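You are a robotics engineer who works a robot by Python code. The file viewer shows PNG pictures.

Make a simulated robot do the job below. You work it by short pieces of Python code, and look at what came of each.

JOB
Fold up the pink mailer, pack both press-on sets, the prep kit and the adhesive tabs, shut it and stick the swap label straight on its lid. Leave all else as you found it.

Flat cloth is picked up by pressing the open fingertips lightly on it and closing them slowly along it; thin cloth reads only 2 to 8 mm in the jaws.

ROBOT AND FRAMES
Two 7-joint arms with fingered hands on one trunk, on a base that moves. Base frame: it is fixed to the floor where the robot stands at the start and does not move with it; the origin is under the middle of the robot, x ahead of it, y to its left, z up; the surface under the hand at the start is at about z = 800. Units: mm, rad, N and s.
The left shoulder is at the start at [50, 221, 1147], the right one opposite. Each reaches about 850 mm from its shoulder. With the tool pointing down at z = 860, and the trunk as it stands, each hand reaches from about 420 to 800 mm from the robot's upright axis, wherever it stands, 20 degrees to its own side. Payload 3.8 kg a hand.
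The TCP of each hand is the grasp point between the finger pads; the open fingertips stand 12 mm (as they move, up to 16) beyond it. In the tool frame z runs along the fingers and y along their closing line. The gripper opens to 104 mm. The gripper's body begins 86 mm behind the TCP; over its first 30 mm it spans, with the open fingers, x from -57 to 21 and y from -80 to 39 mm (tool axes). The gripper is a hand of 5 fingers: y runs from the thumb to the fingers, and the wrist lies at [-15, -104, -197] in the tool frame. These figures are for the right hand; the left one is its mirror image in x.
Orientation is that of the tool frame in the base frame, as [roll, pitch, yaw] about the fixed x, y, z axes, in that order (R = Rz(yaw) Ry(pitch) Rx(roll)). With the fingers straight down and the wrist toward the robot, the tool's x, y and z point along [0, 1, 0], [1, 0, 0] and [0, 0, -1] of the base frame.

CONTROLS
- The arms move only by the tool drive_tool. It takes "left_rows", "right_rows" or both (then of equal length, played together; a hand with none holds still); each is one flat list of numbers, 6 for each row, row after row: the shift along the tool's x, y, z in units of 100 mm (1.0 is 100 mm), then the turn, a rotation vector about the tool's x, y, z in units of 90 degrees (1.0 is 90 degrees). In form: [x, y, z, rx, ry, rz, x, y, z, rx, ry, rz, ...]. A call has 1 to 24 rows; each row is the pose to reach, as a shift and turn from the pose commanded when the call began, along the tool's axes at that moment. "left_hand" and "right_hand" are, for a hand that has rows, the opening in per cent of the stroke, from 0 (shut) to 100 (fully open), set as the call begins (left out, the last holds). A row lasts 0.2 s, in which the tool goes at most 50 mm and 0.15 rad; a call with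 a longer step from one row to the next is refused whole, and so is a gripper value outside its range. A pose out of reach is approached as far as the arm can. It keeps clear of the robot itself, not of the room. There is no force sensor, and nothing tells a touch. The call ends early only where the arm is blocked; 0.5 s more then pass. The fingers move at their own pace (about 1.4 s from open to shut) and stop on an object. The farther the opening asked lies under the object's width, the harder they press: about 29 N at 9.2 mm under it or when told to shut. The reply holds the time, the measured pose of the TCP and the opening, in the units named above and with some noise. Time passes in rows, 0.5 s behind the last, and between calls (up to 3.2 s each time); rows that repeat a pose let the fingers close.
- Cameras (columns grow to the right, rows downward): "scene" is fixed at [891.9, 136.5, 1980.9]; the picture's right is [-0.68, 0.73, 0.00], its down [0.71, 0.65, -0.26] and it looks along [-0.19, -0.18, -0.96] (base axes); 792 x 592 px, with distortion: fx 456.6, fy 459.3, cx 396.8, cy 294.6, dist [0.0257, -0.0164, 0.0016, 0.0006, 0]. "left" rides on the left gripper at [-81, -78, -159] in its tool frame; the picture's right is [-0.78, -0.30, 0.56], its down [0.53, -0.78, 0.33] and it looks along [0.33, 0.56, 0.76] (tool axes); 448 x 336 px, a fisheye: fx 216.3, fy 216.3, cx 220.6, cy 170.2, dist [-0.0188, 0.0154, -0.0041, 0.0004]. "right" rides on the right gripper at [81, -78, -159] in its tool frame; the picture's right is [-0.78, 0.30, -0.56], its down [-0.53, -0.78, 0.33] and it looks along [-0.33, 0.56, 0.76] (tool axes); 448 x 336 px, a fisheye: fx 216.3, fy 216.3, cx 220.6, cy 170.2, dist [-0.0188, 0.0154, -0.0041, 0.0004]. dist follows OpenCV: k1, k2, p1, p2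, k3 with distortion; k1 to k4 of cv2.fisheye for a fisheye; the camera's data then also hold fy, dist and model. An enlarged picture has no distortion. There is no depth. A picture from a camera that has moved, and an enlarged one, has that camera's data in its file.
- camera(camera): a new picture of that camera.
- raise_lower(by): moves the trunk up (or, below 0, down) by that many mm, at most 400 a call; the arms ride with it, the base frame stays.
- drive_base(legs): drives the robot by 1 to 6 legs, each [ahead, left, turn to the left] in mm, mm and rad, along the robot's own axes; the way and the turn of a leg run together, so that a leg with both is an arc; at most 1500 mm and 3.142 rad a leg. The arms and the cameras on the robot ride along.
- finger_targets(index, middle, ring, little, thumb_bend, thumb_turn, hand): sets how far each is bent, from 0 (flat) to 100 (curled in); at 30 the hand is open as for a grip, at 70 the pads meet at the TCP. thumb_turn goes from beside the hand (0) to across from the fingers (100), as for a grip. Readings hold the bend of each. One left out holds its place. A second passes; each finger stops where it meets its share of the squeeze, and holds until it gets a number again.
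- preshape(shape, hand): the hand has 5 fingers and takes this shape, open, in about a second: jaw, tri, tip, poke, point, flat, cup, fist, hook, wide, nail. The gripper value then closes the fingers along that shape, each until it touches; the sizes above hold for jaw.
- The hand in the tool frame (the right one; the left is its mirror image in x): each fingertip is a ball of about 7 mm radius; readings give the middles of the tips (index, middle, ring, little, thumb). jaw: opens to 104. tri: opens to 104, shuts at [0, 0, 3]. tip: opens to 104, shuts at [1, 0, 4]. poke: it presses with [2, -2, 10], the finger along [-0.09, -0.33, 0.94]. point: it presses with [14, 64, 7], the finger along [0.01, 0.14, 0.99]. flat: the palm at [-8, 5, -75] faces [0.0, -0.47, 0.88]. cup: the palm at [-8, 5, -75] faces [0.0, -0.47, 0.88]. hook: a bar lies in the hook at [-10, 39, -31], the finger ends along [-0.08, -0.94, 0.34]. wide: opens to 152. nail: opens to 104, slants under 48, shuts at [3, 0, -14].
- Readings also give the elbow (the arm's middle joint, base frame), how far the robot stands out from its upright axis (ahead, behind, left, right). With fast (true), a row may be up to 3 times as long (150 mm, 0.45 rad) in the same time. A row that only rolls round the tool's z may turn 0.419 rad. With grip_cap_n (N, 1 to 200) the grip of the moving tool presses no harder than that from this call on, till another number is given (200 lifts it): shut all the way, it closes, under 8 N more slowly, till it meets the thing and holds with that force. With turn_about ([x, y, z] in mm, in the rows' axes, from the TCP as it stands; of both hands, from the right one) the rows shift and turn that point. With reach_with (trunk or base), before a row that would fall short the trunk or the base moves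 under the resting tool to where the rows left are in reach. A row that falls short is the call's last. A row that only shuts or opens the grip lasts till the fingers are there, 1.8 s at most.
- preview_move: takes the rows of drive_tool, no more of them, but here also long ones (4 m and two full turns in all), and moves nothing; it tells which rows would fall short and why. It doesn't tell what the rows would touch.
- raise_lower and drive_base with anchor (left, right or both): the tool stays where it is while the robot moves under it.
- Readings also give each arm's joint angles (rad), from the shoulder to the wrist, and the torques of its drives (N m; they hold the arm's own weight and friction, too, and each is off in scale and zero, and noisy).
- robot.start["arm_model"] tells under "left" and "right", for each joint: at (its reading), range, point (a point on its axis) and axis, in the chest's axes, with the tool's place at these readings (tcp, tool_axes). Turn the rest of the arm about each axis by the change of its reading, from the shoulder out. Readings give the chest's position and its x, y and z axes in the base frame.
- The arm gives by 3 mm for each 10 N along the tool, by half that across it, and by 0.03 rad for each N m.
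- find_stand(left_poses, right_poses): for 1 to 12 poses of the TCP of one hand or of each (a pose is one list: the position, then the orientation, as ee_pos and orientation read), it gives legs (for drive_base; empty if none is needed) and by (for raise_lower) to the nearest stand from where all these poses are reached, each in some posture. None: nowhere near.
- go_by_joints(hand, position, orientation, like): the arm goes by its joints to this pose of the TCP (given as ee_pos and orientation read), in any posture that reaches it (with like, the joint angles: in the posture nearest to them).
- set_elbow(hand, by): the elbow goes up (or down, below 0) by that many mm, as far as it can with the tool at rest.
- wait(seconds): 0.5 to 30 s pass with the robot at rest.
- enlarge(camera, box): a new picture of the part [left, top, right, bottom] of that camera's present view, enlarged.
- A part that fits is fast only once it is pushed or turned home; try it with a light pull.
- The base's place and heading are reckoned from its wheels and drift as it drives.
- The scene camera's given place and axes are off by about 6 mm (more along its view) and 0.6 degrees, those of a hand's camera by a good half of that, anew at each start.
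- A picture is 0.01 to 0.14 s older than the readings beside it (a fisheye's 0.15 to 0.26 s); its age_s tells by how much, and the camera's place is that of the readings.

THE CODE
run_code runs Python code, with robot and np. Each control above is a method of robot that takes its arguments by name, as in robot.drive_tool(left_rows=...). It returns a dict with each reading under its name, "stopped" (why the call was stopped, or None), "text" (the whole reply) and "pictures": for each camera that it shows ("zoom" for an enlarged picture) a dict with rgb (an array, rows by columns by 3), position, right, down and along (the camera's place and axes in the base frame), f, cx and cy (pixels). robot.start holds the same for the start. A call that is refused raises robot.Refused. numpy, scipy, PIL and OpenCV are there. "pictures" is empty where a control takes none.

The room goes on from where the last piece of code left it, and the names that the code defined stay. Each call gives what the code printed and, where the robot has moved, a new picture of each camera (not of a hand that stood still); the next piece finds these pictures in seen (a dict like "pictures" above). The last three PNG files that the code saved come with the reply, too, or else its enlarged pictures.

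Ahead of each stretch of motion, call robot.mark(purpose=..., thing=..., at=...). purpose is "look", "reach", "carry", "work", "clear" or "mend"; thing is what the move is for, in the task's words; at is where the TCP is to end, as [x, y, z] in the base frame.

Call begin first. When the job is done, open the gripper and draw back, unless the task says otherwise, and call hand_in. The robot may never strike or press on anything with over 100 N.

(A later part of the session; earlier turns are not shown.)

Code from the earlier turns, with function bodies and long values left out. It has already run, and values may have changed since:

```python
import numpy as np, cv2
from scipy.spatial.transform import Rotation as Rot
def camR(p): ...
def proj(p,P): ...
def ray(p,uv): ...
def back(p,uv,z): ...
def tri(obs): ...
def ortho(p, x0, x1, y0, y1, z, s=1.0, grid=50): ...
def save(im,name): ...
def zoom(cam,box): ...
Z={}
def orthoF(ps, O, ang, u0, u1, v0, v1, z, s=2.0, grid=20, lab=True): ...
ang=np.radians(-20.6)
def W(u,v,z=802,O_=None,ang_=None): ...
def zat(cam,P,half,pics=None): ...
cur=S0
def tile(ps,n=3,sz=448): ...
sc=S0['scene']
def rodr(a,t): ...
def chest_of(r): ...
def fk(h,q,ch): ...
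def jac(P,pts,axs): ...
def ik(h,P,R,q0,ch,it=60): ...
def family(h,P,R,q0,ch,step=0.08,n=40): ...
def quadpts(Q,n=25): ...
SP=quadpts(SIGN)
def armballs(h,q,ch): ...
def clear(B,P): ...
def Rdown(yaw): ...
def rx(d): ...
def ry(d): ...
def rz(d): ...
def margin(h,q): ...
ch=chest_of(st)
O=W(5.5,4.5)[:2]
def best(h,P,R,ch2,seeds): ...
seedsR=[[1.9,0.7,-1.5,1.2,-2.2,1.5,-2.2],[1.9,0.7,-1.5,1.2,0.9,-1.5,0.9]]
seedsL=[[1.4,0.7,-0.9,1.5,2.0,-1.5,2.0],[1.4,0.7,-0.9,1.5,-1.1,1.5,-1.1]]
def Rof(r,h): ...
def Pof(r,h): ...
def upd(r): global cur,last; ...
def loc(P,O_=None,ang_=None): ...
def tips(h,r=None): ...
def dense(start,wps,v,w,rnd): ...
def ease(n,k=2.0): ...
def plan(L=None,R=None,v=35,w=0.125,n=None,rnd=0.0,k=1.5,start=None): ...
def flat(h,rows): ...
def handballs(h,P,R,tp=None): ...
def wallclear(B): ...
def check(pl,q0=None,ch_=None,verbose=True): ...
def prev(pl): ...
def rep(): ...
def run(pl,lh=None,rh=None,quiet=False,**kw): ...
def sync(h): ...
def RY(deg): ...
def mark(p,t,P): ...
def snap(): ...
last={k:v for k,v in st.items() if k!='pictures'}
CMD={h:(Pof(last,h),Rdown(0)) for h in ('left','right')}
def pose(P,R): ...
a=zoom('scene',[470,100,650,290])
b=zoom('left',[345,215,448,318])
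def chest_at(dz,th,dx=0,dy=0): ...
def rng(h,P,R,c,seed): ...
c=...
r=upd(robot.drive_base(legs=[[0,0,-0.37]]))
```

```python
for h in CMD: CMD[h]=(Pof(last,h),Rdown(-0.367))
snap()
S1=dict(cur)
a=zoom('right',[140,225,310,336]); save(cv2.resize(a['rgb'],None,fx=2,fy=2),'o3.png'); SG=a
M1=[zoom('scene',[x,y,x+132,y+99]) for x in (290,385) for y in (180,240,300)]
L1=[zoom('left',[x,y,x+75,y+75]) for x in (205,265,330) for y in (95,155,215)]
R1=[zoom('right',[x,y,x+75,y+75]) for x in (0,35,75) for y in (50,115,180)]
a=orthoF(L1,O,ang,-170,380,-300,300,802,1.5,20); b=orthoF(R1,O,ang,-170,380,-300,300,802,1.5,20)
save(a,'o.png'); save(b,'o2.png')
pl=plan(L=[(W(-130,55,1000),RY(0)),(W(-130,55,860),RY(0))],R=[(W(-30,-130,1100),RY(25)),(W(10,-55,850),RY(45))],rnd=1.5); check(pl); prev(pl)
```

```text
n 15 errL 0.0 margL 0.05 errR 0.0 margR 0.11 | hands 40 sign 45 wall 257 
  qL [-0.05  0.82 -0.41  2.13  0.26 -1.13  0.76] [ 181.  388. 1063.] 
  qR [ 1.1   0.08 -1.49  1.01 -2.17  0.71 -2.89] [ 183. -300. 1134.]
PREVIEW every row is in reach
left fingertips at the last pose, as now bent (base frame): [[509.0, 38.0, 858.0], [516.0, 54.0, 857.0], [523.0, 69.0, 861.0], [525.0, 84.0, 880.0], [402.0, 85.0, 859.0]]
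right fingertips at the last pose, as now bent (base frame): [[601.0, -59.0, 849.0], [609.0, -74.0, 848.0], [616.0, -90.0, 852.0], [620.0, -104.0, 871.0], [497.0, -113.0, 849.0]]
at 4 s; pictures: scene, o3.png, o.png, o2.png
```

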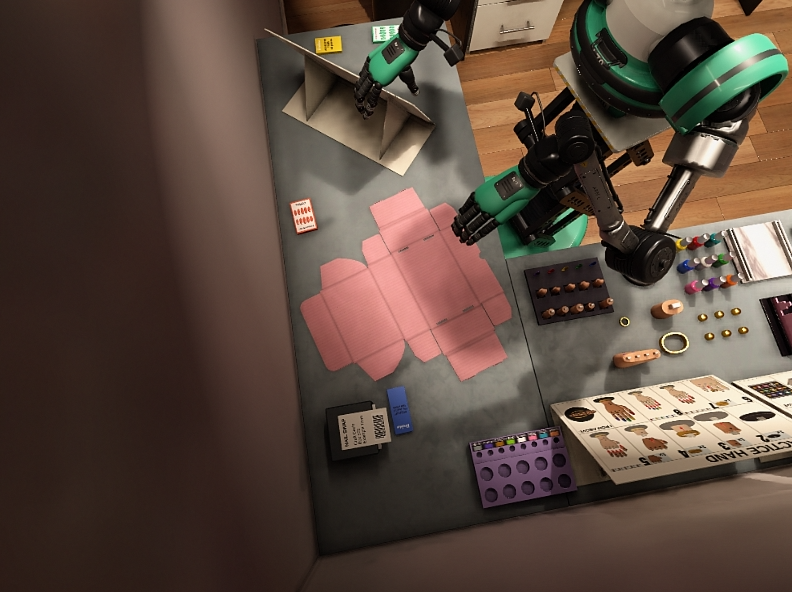

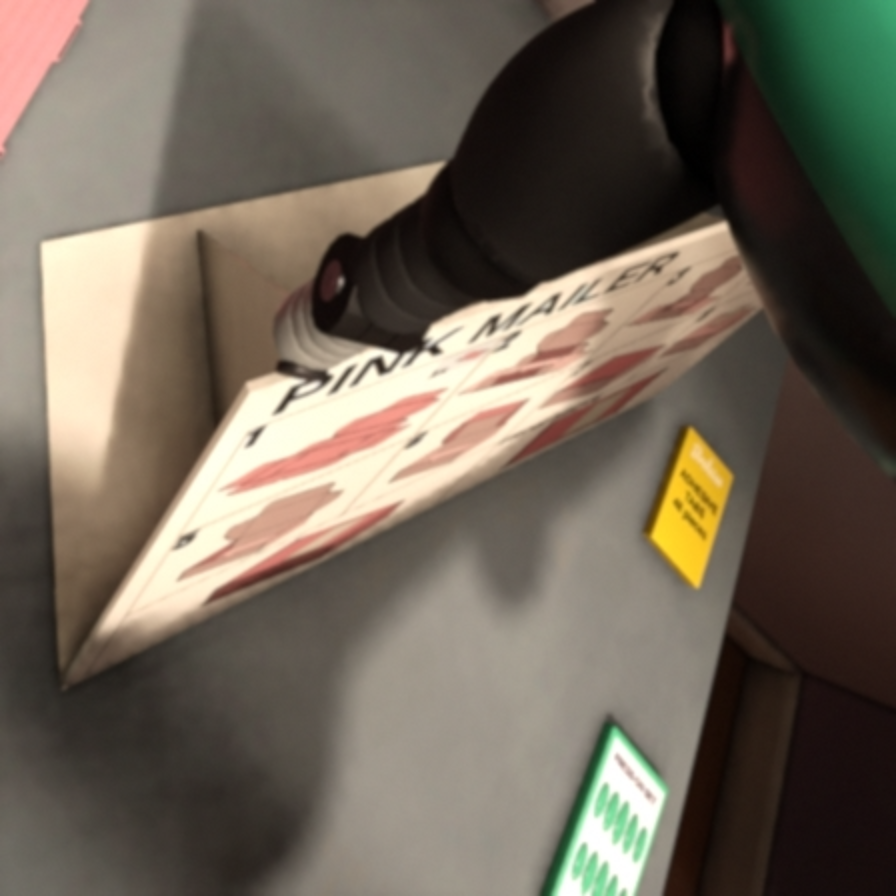

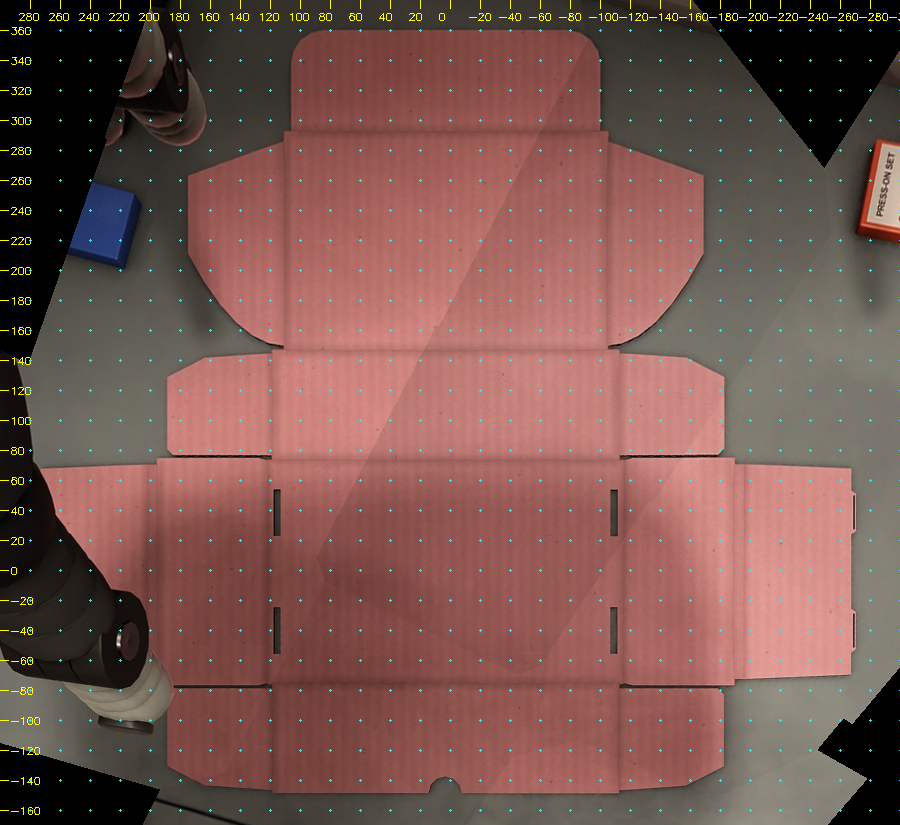

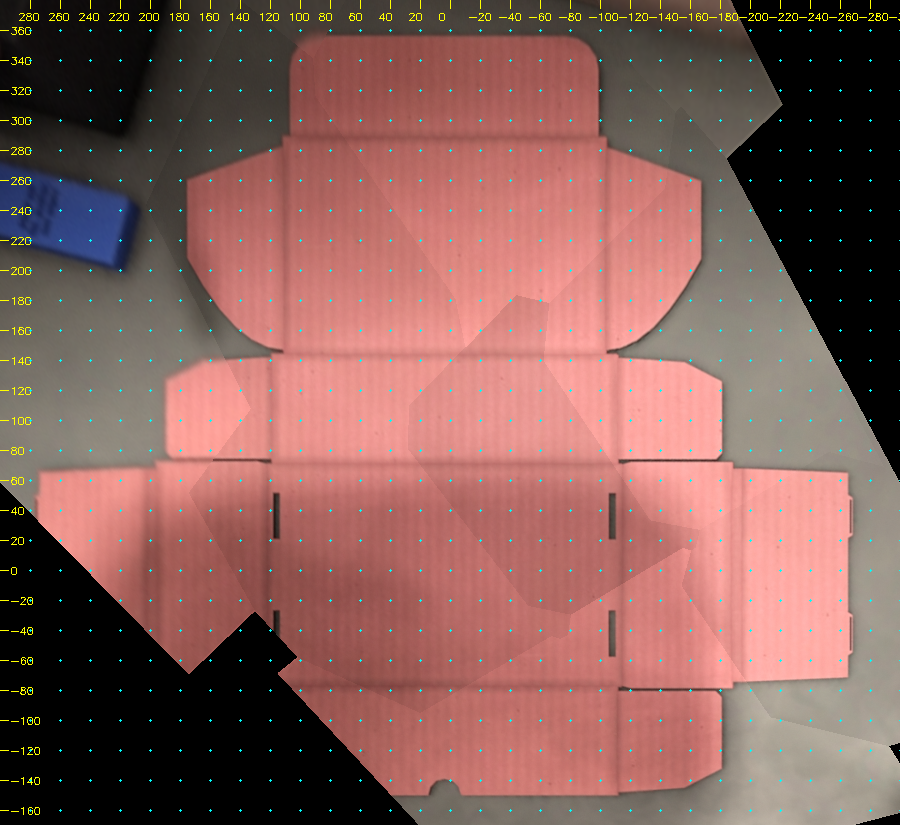

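```python
# sign corners from two views
Xa,ra=tri([(SG,(247/2,382/2)),(Z['r1'],(311,412))]); Xb,rb=tri([(SG,(63/2,688/2)),(Z['r1'],(203,405))]); print(Xa,ra,Xb,rb)
print(tri([(SG,(247/2,382/2)),(sc,(413.3,103.8))]), back(SG,(63/2,688/2),801))
def planeview(ps,P0,ex,ey,w,h,s=2.5):
    X,Y=np.meshgrid(np.arange(-10,w,1/s),np.arange(-10,h,1/s)); P=P0+X.ravel()[:,None]*ex+Y.ravel()[:,None]*ey
    out=np.zeros(X.shape+(3,),np.uint8); best=np.full(X.shape,-1e9)
    for p in ps:
        uv=proj(p,P).astype(np.float32); hh,ww=p['rgb'].shape[:2]
        m=np.minimum(np.minimum(uv[:,0],ww-1-uv[:,0]),np.minimum(uv[:,1],hh-1-uv[:,1])).reshape(X.shape)
        im=cv2.remap(np.ascontiguousarray(p['rgb']),uv[:,0].reshape(X.shape),uv[:,1].reshape(X.shape),cv2.INTER_CUBIC)
        k=(m>best)&(m>0); out[k]=im[k]; best[k]=m[k]
    return out
Ta=Xa; Tb=back(SG,(63/2,688/2),801)[0]
ex=np.array([0.212,-0.977,0]); ey=Tb-Ta; print(np.linalg.norm(ey)); ey/=np.linalg.norm(ey)
ps=[zoom('right',[x,y,x+45,y+45]) for x in (145,175,205,235,260) for y in (238,265,291)]
save(planeview(ps,Ta,ex,ey,450,320,3),'o.png')
```

```text
[ 354.4  -306.72 1066.9 ] [0.4 0.4] [ 209.5  -340.09  808.01] [2.6 2.6]
(array([ 356.37, -303.33, 1083.89]), array([3.8, 3.8])) [[ 204.5  -341.05  801.  ]]
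307.16490243588026
at 4 s; pictures: o.png
```

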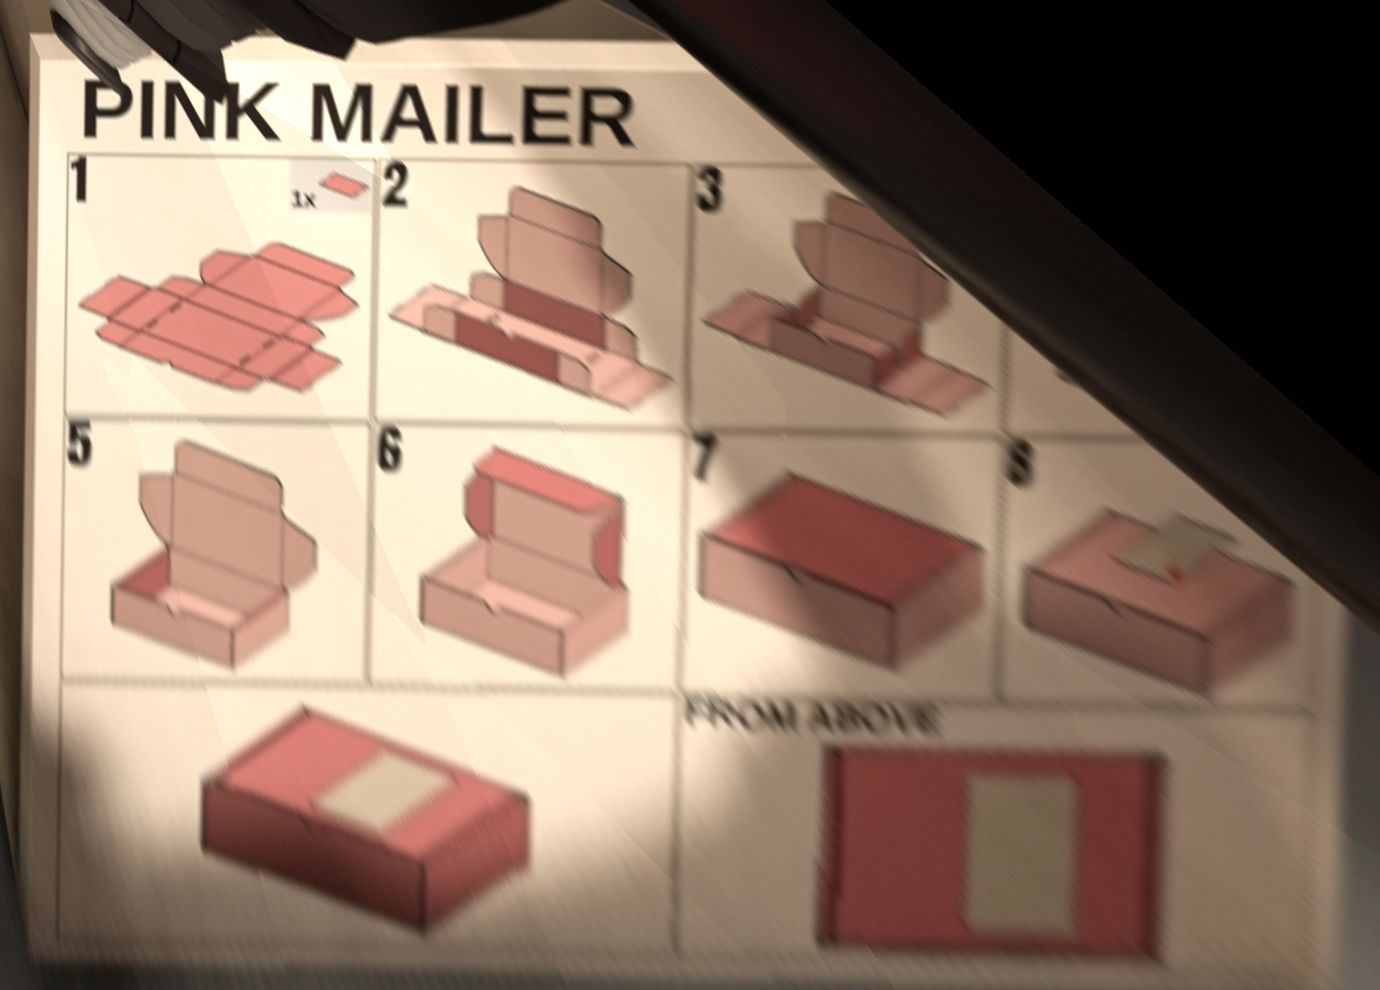

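```python
O=W(-1.5,3.5)[:2]; print(O)
SIGN=np.array([[205,-341,800],[354,-307,1072],[443,-725,1072],[294,-760,800]],float); SP=quadpts(SIGN)
RLn=RY(-5)@rx(-10)
pl=plan(L=[(W(-140,65,1000),RLn),(W(-140,65,850),RLn)],R=[(W(-20,-120,1100),RY(20)),(W(15,-60,850),RY(35))],rnd=2,v=32); check(pl)
mark('reach','pink mailer front wall',pl['left'][-1][0])
r=upd(robot.preshape(shape='nail',hand='left')); print(last['left_fingertips'],last['left_bend'],last['left_opening'])
# first part only: stop above the sign's height band to verify the elbow's path
run({h:pl[h][:8] for h in pl},lh=44,rh=50)
rest={h:pl[h][8:] for h in pl}; check(rest)
print(last['left_fingertips'],last['left_bend'],last['right_fingertips'])
```

```text
[559.75 -29.99]
n 16 errL 0.0 margL 0.06 errR 0.0 margR 0.42 | hands 71 sign 46 wall 256 
  qL [-0.33  0.77 -0.23  2.16  0.11 -0.83  0.67] [ 124.  404. 1063.] 
  qR [ 1.11  0.07 -1.52  1.03 -2.34  0.76 -2.58] [ 184. -297. 1135.]
[[0.1, 58.1, 1.8], [8.5, -4.3, -46.4], [24.6, -6.8, -55.0], [36.8, -9.4, -56.7], [0.0, -59.1, 1.5]] [31.0, 92.0, 94.0, 93.0, 30.0, 97.0] 97.7
TEXT ["left joints allow a turn about the tool's z of: [4.014, -0.873]", "right joints allow a turn about the tool's z of: [1.92, -0.524]"]
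L loc [-129.    56.8 1021.3] dev [-1.4 -0.6  0.1] drot [0.5 0.  0.1] open 45.6 q [ 0.01  1.1  -0.17  2.46  0.56 -1.25  0.82] elb [ 215.  432. 1137.]
R loc [ -14.1 -118.  1064.7] dev [ 0.8 -2.2  0.8] drot [ 0.5 -0.1  0.2] open 51.8 q [ 1.37  0.36 -1.34  1.65 -2.27  1.3  -2.25] elb [ 172. -383. 1214.]
  sign clr 137 chest [-18.8, 6.6, 1275.4] t 7.0 stopped None
n 8 errL 0.0 margL 0.07 errR 0.0 margR 0.42 | hands 81 sign 46 wall 289 
  qL [-0.27  0.91 -0.34  2.16  0.08 -0.81  0.85] [ 151.  419. 1088.] 
  qR [ 1.11  0.07 -1.53  1.02 -2.34  0.75 -2.58] [ 185. -297. 1137.]
[[-0.7, 29.9, -14.1], [9.5, -4.3, -47.2], [24.6, -6.9, -55.7], [36.5, -7.9, -62.1], [-1.5, -29.5, -15.4]] [61.0, 93.0, 95.0, 96.0, 40.0, 100.0] [[6.8, 32.7, 3.8], [-11.4, 33.0, 3.9], [-26.4, 33.9, 0.2], [-42.3, 35.7, -12.6], [-0.2, -34.3, 3.3]]
at 7 s; pictures: scene, right, left
```

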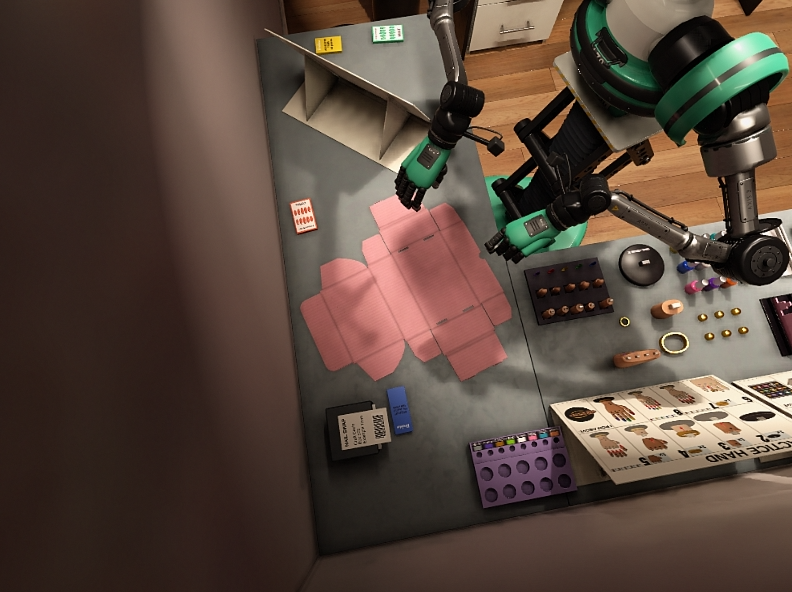

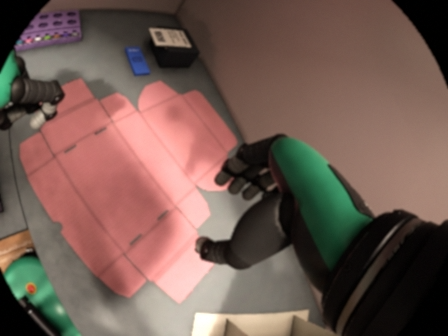

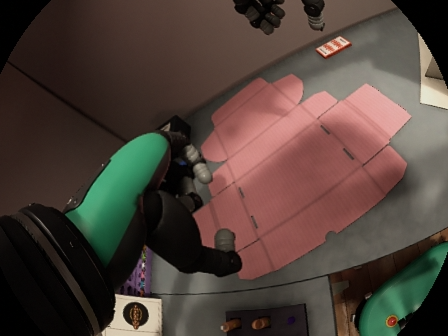

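```python
N1=zoom('left',[200,220,260,280]); N2=zoom('left',[170,130,230,190]); N3=zoom('right',[0,70,70,140])
save(cv2.resize(np.clip(np.hstack([N1['rgb'],N2['rgb'],N3['rgb']])*1.6,0,255).astype('uint8'),None,fx=1.3,fy=1.3),'o.png')
T=tips('left'); print(proj(N1,T[4]),proj(N2,T[0]),proj(N3,T[[4,0]]))
```

```text
[[196.95 118.52]] [[278.13 361.58]] [[ 43.4  457.25]
 [210.48 414.98]]
at 7 s; pictures: o.png
```

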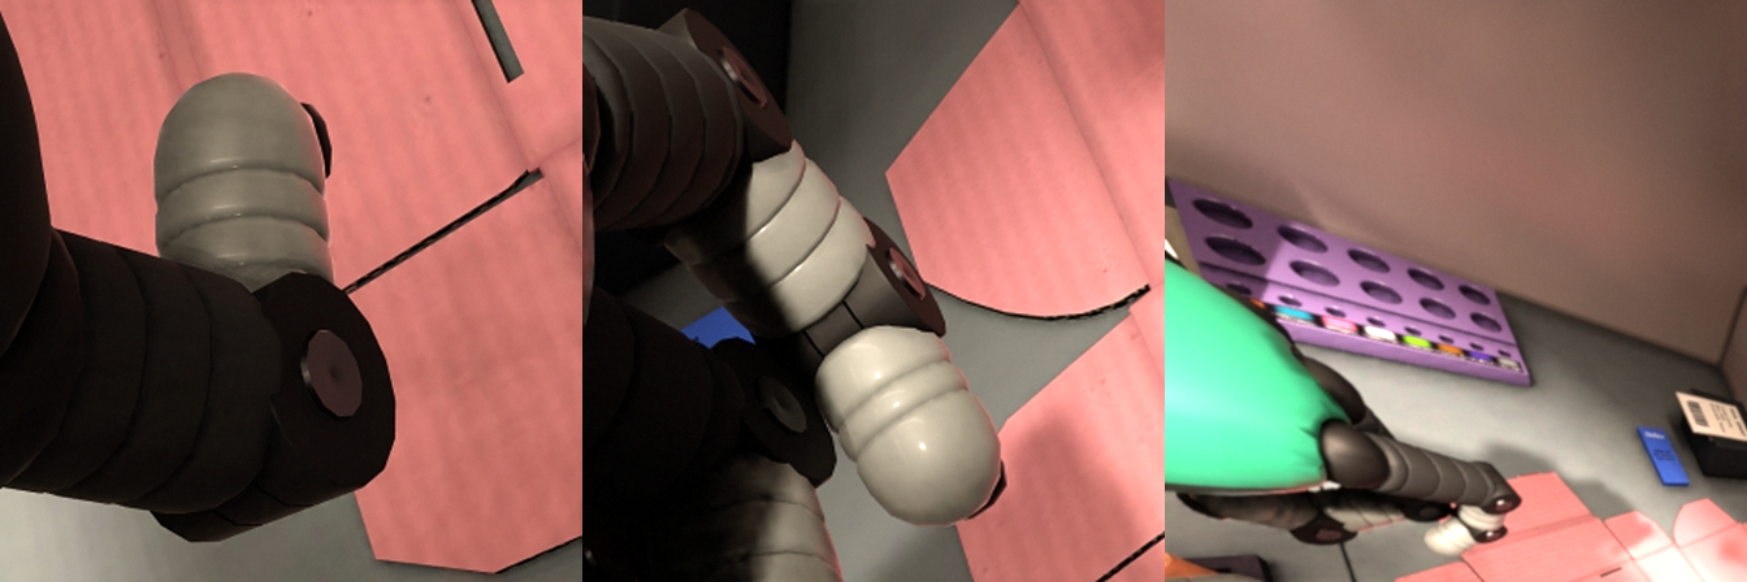

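```python
N3=zoom('right',[18,85,68,135]); save(cv2.resize(N3['rgb'],None,fx=1.5,fy=1.5),'o.png'); print(proj(N3,T[[4,0]])*1.5)
pl=plan(L=[(W(-140,65,835),RLn)],R=[(W(15,-60,840),RY(35))],v=32); check(pl)
run(pl)
T=tips('left'); print(loc(T))
N4=zat('right',T[4]*.5+T[0]*.5,32); N5=zat('left',T[4],35)
save(cv2.resize(np.clip(np.hstack([N4['rgb'],N5['rgb']])*1.3,0,255).astype('uint8'),None,fx=1.8,fy=1.8),'o2.png'); print(proj(N4,T[[4,0]])*1.8)
```

```text
[[-460.24  638.38]
 [ 309.26  443.72]]
n 9 errL 0.0 margL 0.07 errR 0.0 margR 0.41 | hands 83 sign 46 wall 289 
  qL [-0.26  0.9  -0.37  2.12  0.05 -0.78  0.86] [ 150.  416. 1084.] 
  qR [ 1.1   0.05 -1.53  0.99 -2.34  0.73 -2.59] [ 184. -293. 1134.]
TEXT ["left joints allow a turn about the tool's z of: [0.698, -1.92]", "right joints allow a turn about the tool's z of: [1.047, -0.175]"]
L loc [-140.4   65.7  836.4] dev [-0.4  0.7  1.4] drot [0.1 0.1 0.1] open 45.6 q [-0.27  0.89 -0.35  2.13  0.06 -0.79  0.85] elb [ 146.  416. 1082.]
R loc [ 15.1 -59.3 841.3] dev [0.1 0.7 1.3] drot [ 0.2 -0.3 -0.1] open 51.8 q [ 1.11  0.06 -1.54  1.   -2.34  0.72 -2.57] elb [ 184. -295. 1133.]
  sign clr 46 chest [-18.7, 7.2, 1273.5] t 9.4 stopped None
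[[-113.56   62.63  855.42]
 [-151.92   76.16  882.17]
 [-154.62   91.54  890.11]
 [-155.68  103.57  896.26]
 [-172.16   66.9   846.5 ]]
[[-875.44   79.63]
 [ 349.02  -34.42]]
at 9 s; pictures: scene, right, left, o.png, o2.png
```

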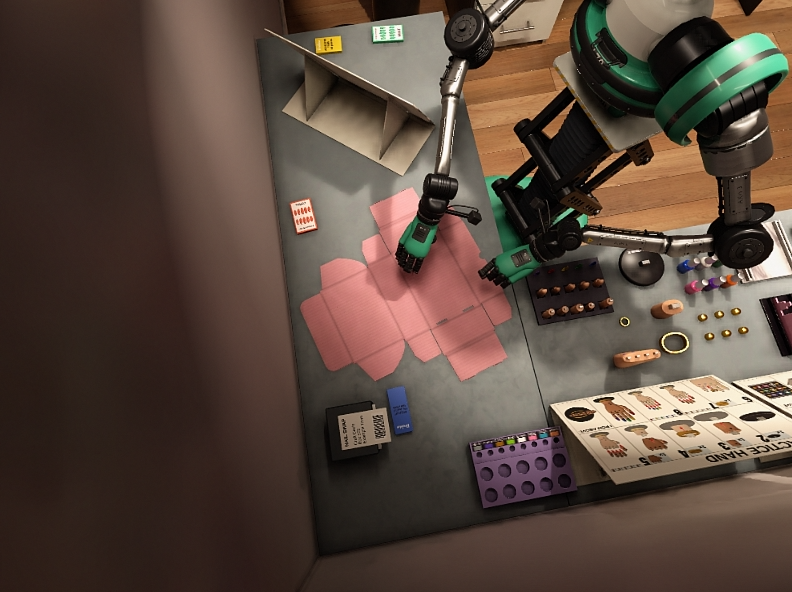

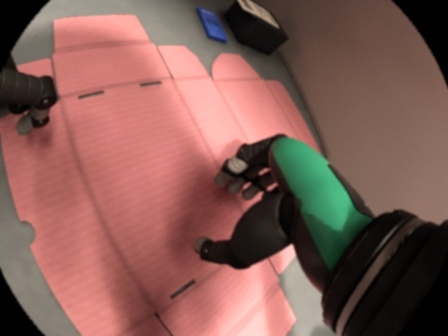

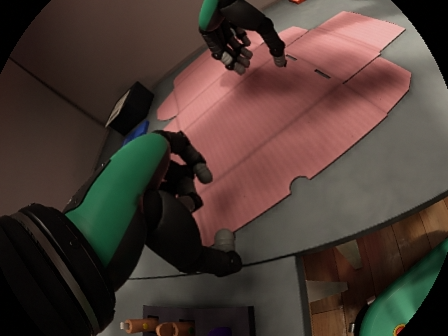

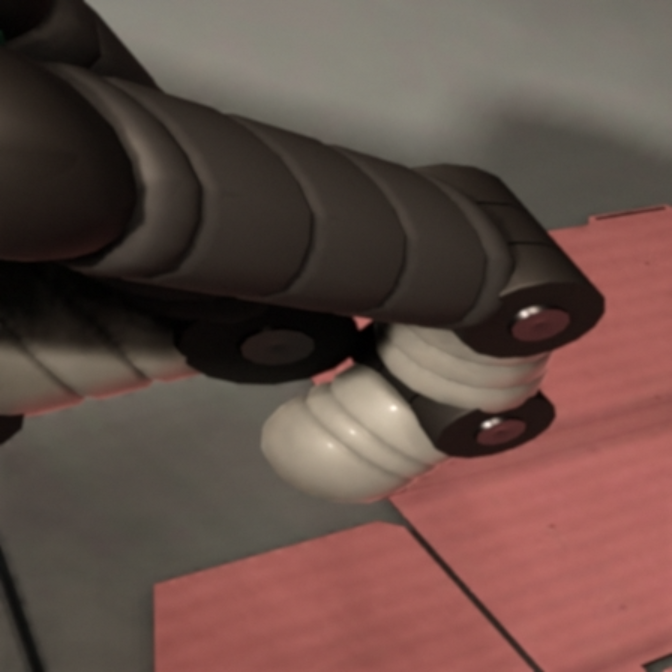

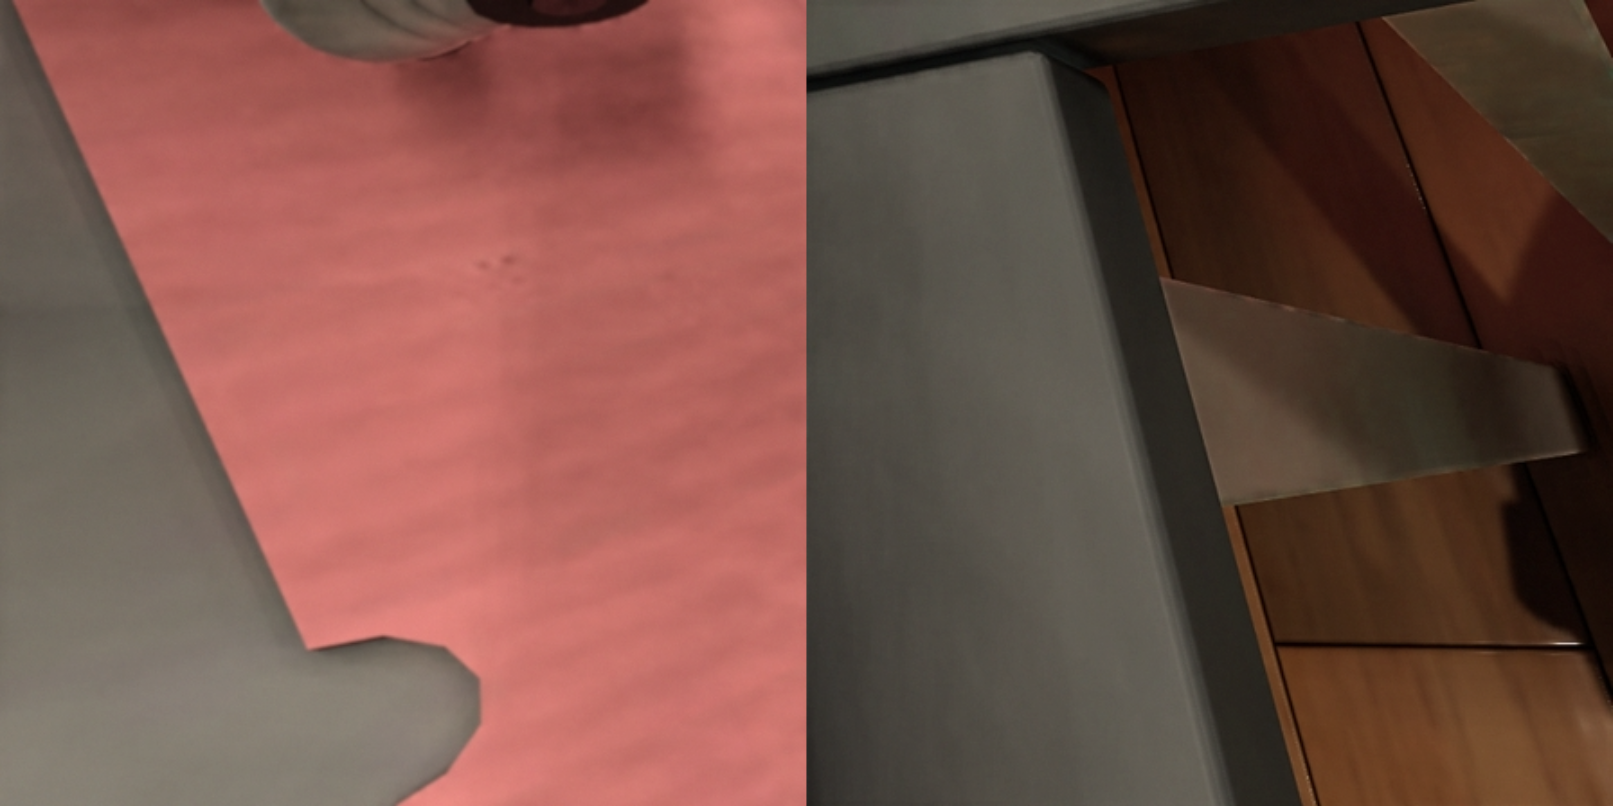

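```python
def zat(cam,P,half,pics=None):
    p=robot.camera(camera=cam)['pictures'][cam]; cur[cam]=p; uv=proj(p,P)[0]; h,w=p['rgb'].shape[:2]
    hy=half if cam!='scene' else half*0.75
    x=np.clip(uv[0],half,w-half); y=np.clip(uv[1],hy,h-hy)
    return zoom(cam,[x-half,y-hy,x+half,y+hy])
snap()
def sideview(ps,h,x,y0,y1,z0,z1,s=8):
    P,R=Pof(last,h),Rof(last,h)
    im=planeview(ps,P+R@np.array([x,y0+10,z0+10]),R[:,1],R[:,2],y1-y0-10,z1-z0-10,s).copy()
    for y in range(int(np.ceil(y0/10)*10),y1,10):
        cv2.putText(im,str(y),(int((y-y0)*s)-8,12),0,0.4,(255,255,0),1)
        for z in range(int(np.ceil(z0/10)*10),z1,10): cv2.circle(im,(int((y-y0)*s),int((z-z0)*s)),2,(0,255,255),-1)
    for z in range(int(np.ceil(z0/10)*10),z1,10): cv2.putText(im,str(z),(2,int((z-z0)*s)+4),0,0.4,(255,255,0),1)
    return im
T=tips('left'); ps=[zat('left',T[4],36),zat('left',T[0],36),zoom('left',[130,110,290,290])]
save(np.clip(sideview(ps[:2],'left',-10,-80,80,-90,15)*1.7,0,255).astype('uint8'),'o.png')
a=zat('right',T[0],32); b=zat('left',Pof(last,'right')+[0,0,35],50); c=zat('scene',T[4],40)
save(np.clip(tile([a,b,c],3,600)*1.4,0,255).astype('uint8'),'o2.png')
```

```text
at 9 s; pictures: o.png, o2.png
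```

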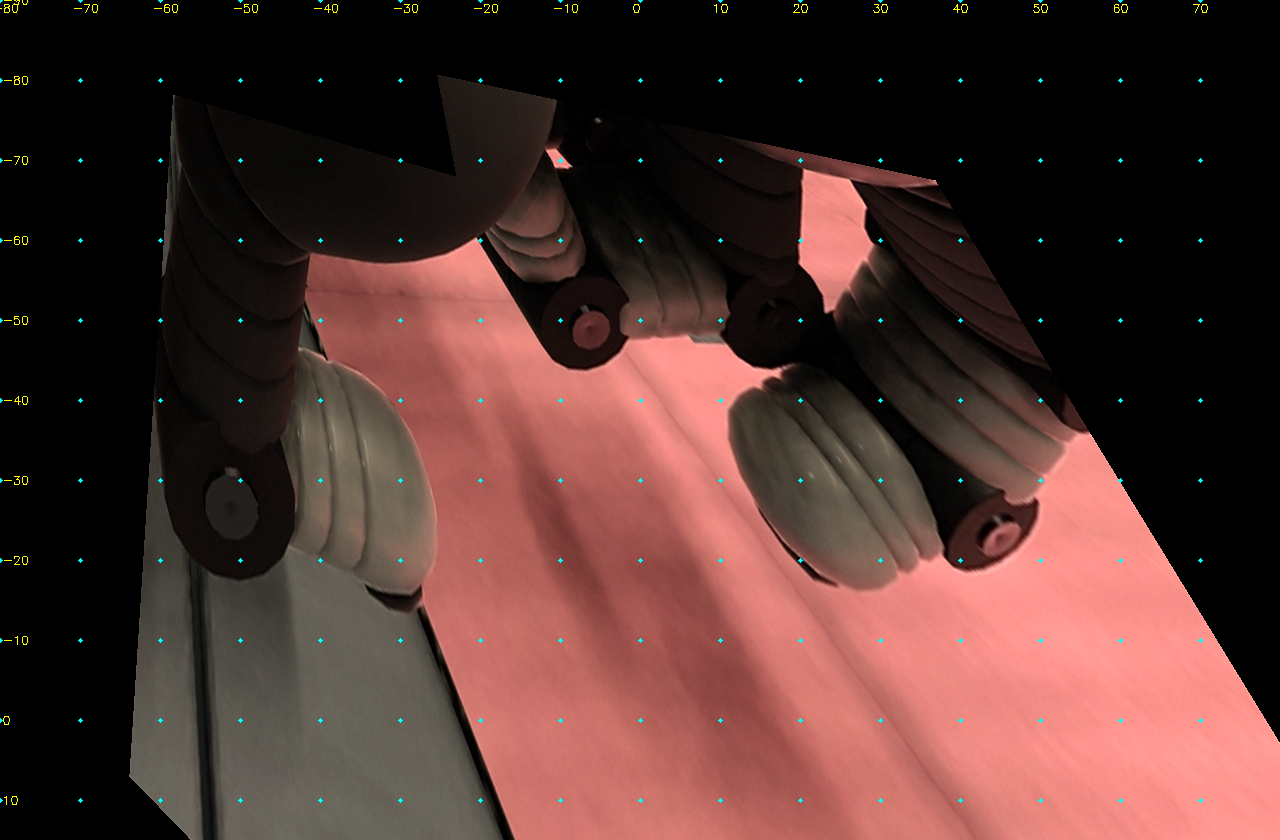

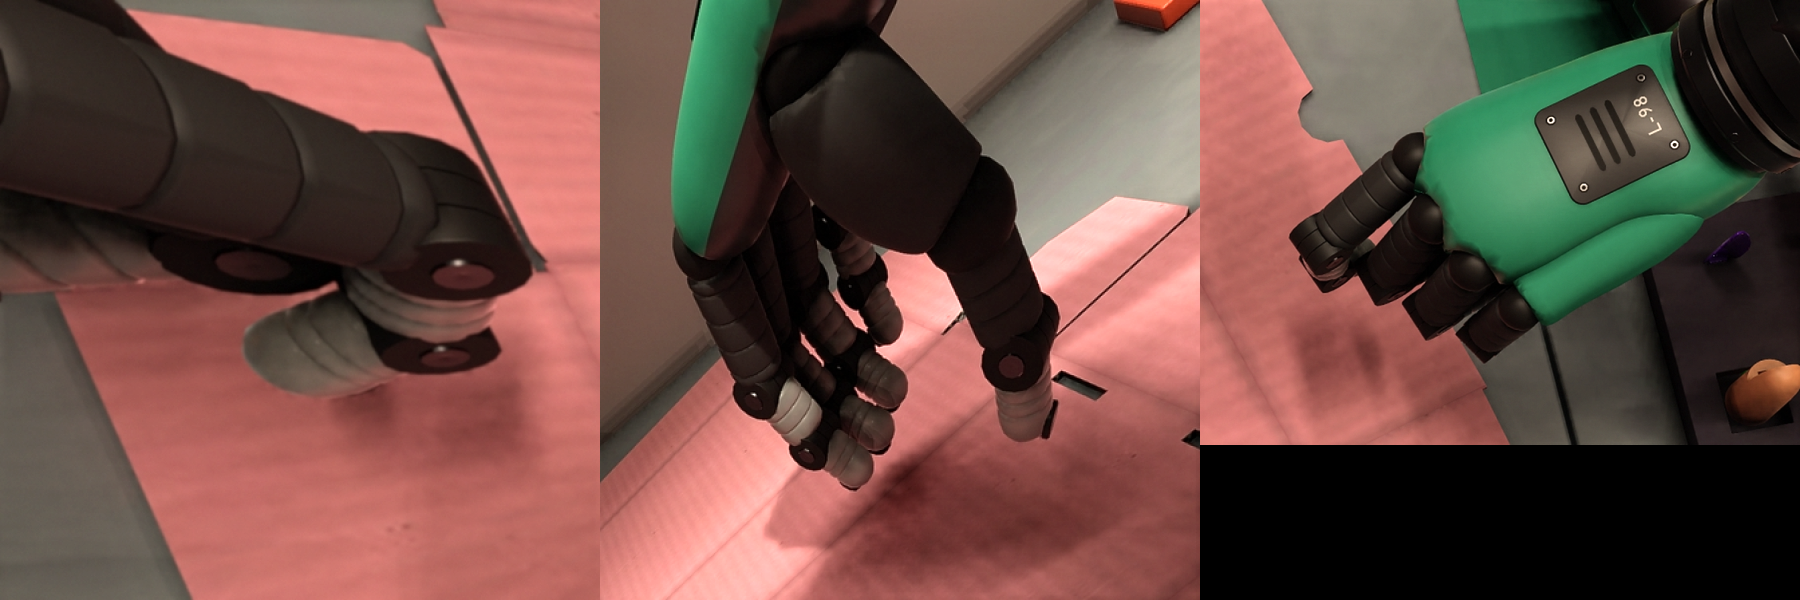

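```python
r=robot.camera(camera='scene'); print([k for k in r]); 
def tq(h,r=None): return np.array((r or last)[h+'_joint torques'])
def force(h,t0,r=None):
    r=r or last; p,R,pts,axs=fk(h,r[h+'_joint angles'],chest_of(r)); J=np.cross(axs,p-pts)/1000.
    w=np.array([1,1,1,1.5,4,4,4.]); return -np.linalg.lstsq(J*w[:,None],(tq(h,r)-t0)*w,rcond=None)[0]
mark('reach','pink mailer front wall',W(-132,65,800))
run(plan(L=[(W(-132,65,805),RLn)],R=[(W(15,-60,817),RY(35))],v=15))
T0={h:tq(h) for h in CMD}; print(T0)
run(plan(L=[(W(-132,65,800),RLn)],R=[(W(15,-60,811),RY(35))],n=2))
for h in CMD: print(h,force(h,T0[h]),tq(h)-T0[h],last[h+'_fingertips'],loc(tips(h))[[0,1,4]])
```

```text
['stopped', 'text', 'taken', 'pictures']
TEXT ["left joints allow a turn about the tool's z of: [0.698, -1.745]", "right joints allow a turn about the tool's z of: [0.873, -0.175]"]
L loc [-132.8   66.3  806.2] dev [-0.8  1.3  1.2] drot [0.1 0.1 0.1] open 45.6 q [-0.22  0.84 -0.41  2.02  0.02 -0.73  0.84] elb [ 147.  405. 1068.]
R loc [ 15.9 -59.1 818.1] dev [0.9 0.9 1.1] drot [ 0.2 -0.2 -0. ] open 51.8 q [ 1.08  0.02 -1.56  0.92 -2.34  0.67 -2.6 ] elb [ 183. -279. 1127.]
  sign clr 48 chest [-18.7, 7.1, 1275.3] t 10.7 stopped None
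{'left': array([ 2.93,  4.79,  6.19,  4.33, -0.74,  0.77, -0.03]), 'right': array([15.23, -3.45,  4.9 ,  3.39, -0.27, -0.69,  0.15])}
TEXT ["left joints allow a turn about the tool's z of: [0.698, -1.745]", "right joints allow a turn about the tool's z of: [0.873, -0.175]"]
L loc [-131.9   66.1  802. ] dev [0.1 1.1 2. ] drot [0.1 0.1 0.1] open 45.6 q [-0.22  0.83 -0.42  2.    0.01 -0.71  0.84] elb [ 147.  400. 1068.]
R loc [ 14.8 -57.9 814.7] dev [-0.2  2.1  3.7] drot [ 0.2 -0.3 -0. ] open 52.0 q [ 1.07  0.01 -1.56  0.89 -2.33  0.65 -2.61] elb [ 184. -276. 1125.]
  sign clr 49 chest [-20.2, 7.4, 1274.3] t 11.5 stopped None
left [-1.21  1.01  1.34] [ 0.56 -0.17 -0.2  -0.2   0.04  0.07 -0.08] [[-0.7, 29.9, -14.1], [9.5, -4.3, -47.2], [24.6, -6.9, -55.7], [36.5, -7.9, -62.1], [-1.5, -29.5, -15.4]] [[-105.07   63.05  821.02]
 [-143.42   76.58  847.77]
 [-163.66   67.32  812.1 ]]
right [ 0.08 -0.19  4.14] [-2.39  0.62 -1.2  -0.39  0.05  0.38 -0.11] [[6.8, 32.7, 3.8], [-11.4, 33.0, 3.9], [-26.4, 33.9, 0.2], [-42.3, 35.7, -12.6], [-0.2, -34.3, 3.3]] [[ 37.67 -33.58 811.1 ]
 [ 48.36 -48.31 810.96]
 [-13.2  -77.73 811.21]]
at 12 s; pictures: scene, right, left
```

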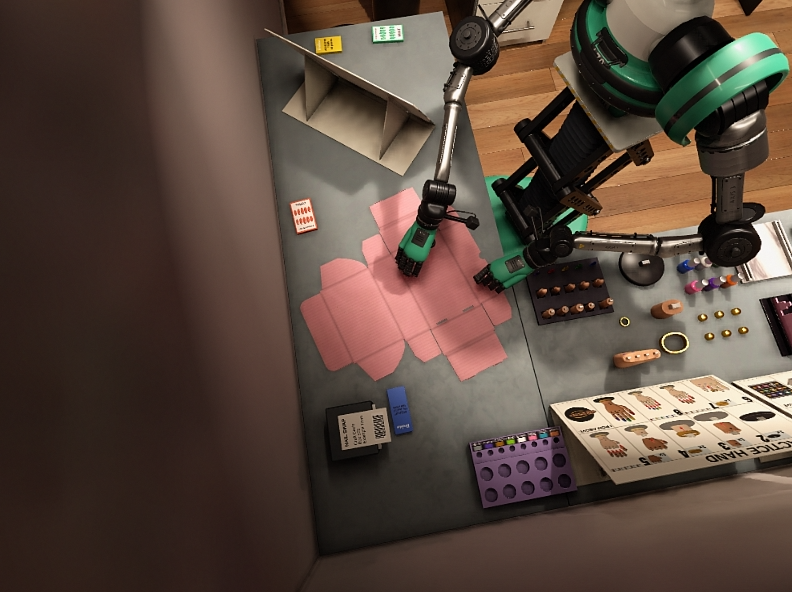

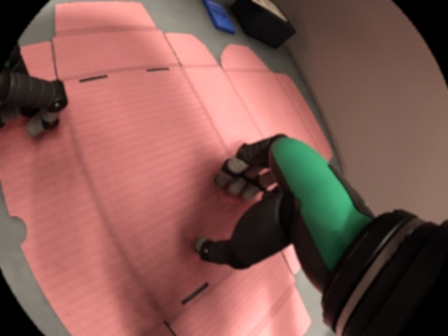

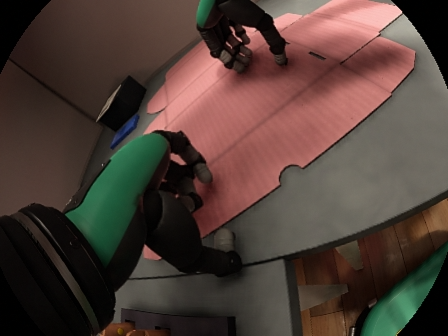

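```python
def run(pl,lh=None,rh=None,quiet=False,**kw):
    n=len(next(iter(pl.values()))); i=0; nc=int(np.ceil(n/24)); m=int(np.ceil(n/nc))
    while i<n:
        a={h+'_rows':flat(h,pl[h][i:i+m]) for h in pl}
        if i==0:
            if lh is not None: a['left_hand']=float(lh)
            if rh is not None: a['right_hand']=float(rh)
        r=upd(robot.drive_tool(**a,**kw))
        for h in pl: CMD[h]=pl[h][min(i+m,n)-1]
        i+=m
        extra=[l for l in r['text'].split('\n') if not any(l.startswith(x) for x in ('left_','right_','clock','trunk travel','robot x','stands out','chest','left joints','right joints'))]
        if extra: print('TEXT',extra)
        if r['stopped']:
            print('STOPPED',r['stopped']); rep(); raise RuntimeError('stopped')
    if not quiet: rep()
    return r
mark('work','pink mailer front wall',W(-122,65,797))
run(plan(L=[(W(-130,65,797),RLn),(W(-121,65,797),RLn)],R=[(W(15,-60,809),RY(35))],n=4))
for h in CMD: print(h,force(h,T0[h]),last[h+'_fingertips'][4],loc(tips(h))[[0,4]])
T=tips('left'); a=zat('left',T[4],22); b=zat('right',T[4],22)
save(np.clip(tile([a,b],2,700)*1.5,0,255).astype('uint8'),'o2.png')
```

```text
L loc [-123.1   65.9  799.2] dev [-2.1  0.9  2.2] drot [0.1 0.2 0.2] open 46.0 q [-0.17  0.81 -0.43  1.96  0.03 -0.71  0.82] elb [ 156.  394. 1060.]
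R loc [ 14.5 -58.  815.1] dev [-0.5  2.   6.1] drot [ 0.1 -0.1 -0.1] open 52.2 q [ 1.07  0.01 -1.56  0.89 -2.32  0.66 -2.62] elb [ 184. -276. 1125.]
  sign clr 49 chest [-19.4, 7.0, 1275.4] t 12.8 stopped None
left [-0.97  0.52  2.92] [-1.2, -31.3, -15.1] [[ -96.18   62.92  818.17]
 [-156.5    67.46  808.77]]
right [-0.15 -0.36  7.32] [-0.2, -34.3, 3.3] [[ 37.41 -33.72 811.36]
 [-13.51 -77.82 811.75]]
at 13 s; pictures: scene, left, o2.png
```

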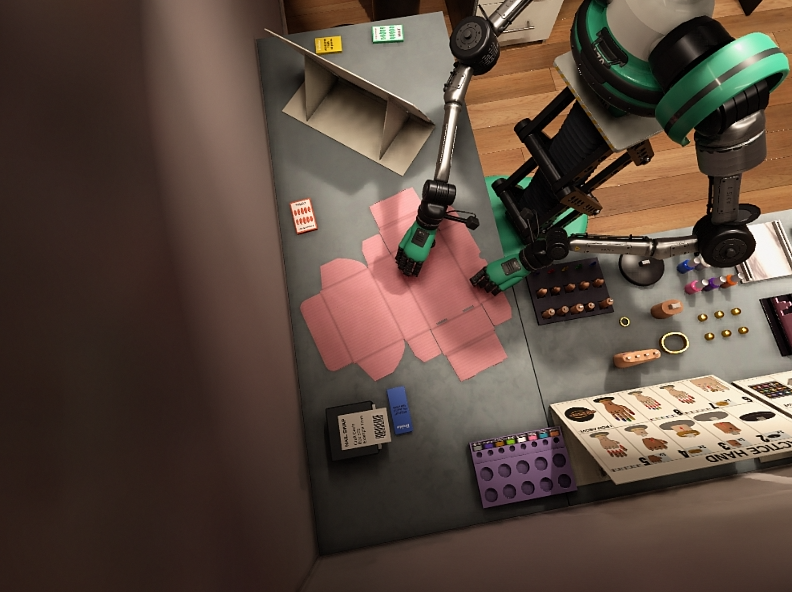

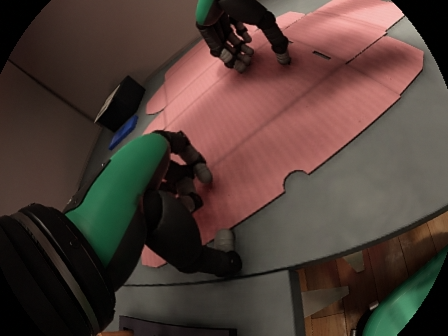

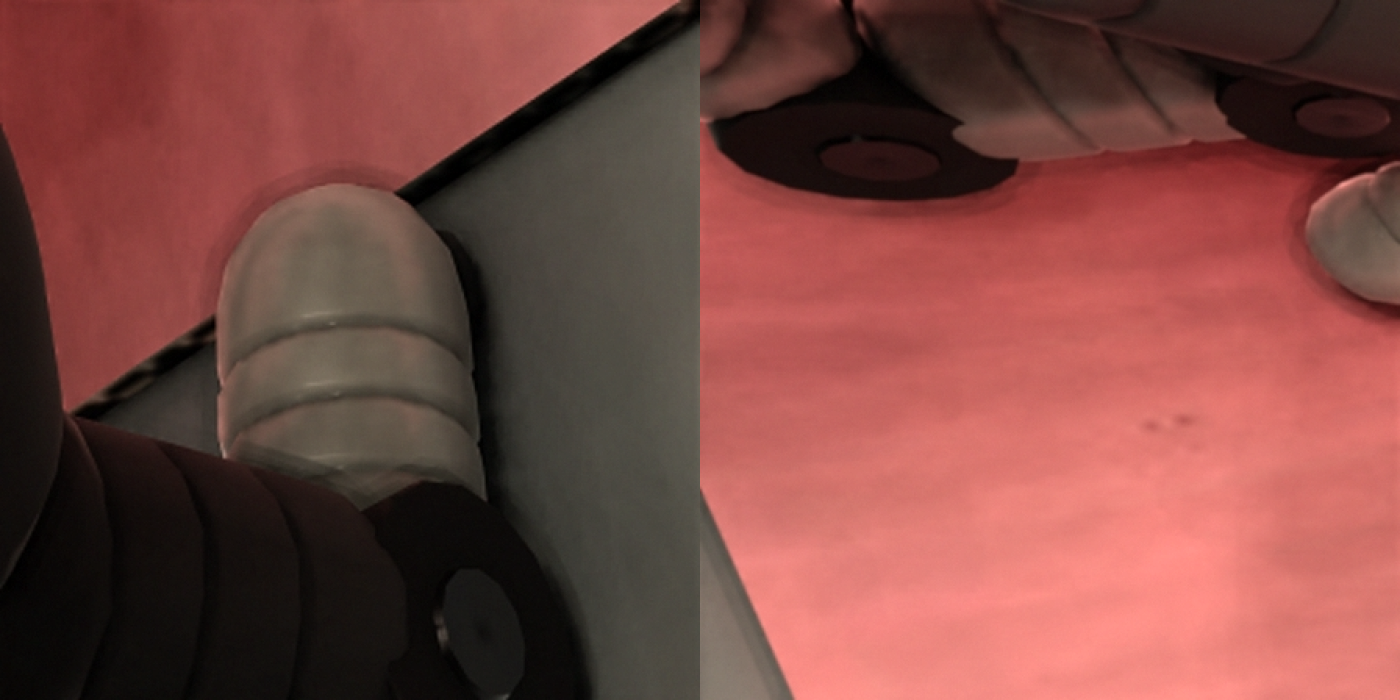

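```python
run(plan(L=[(W(-108,65,797),RLn)],n=4))
for h in CMD: print(h,force(h,T0[h]),last[h+'_fingertips'][4],loc(tips(h))[[0,4]])
T=tips('left'); a=zat('left',T[4],22); b=zat('left',W(-147,0),22)
save(np.clip(tile([a,b],2,700)*1.5,0,255).astype('uint8'),'o2.png')
```

```text
L loc [-111.1   66.1  798.8] dev [-3.1  1.1  1.8] drot [0.3 0.4 0.1] open 47.5 q [-0.12  0.8  -0.45  1.93  0.06 -0.72  0.8 ] elb [ 165.  392. 1057.]
R loc [ 17.2 -59.3 814.4] dev [2.2 0.7 5.4] drot [ 0.  -0.1 -0.1] open 51.8 q [ 1.07  0.01 -1.56  0.88 -2.33  0.65 -2.62] elb [ 184. -276. 1125.]
  sign clr 49 chest [-19.7, 7.1, 1275.3] t 14.1 stopped None
left [-4.57  3.07  4.39] [-1.0, -31.9, -14.1] [[ -84.13   63.07  817.66]
 [-144.88   67.99  807.41]]
right [-1.06 -1.71  9.4 ] [-0.6, -32.3, 3.1] [[ 40.15 -35.04 810.68]
 [ -8.9  -78.33 811.22]]
at 14 s; pictures: scene, left, o2.png
```

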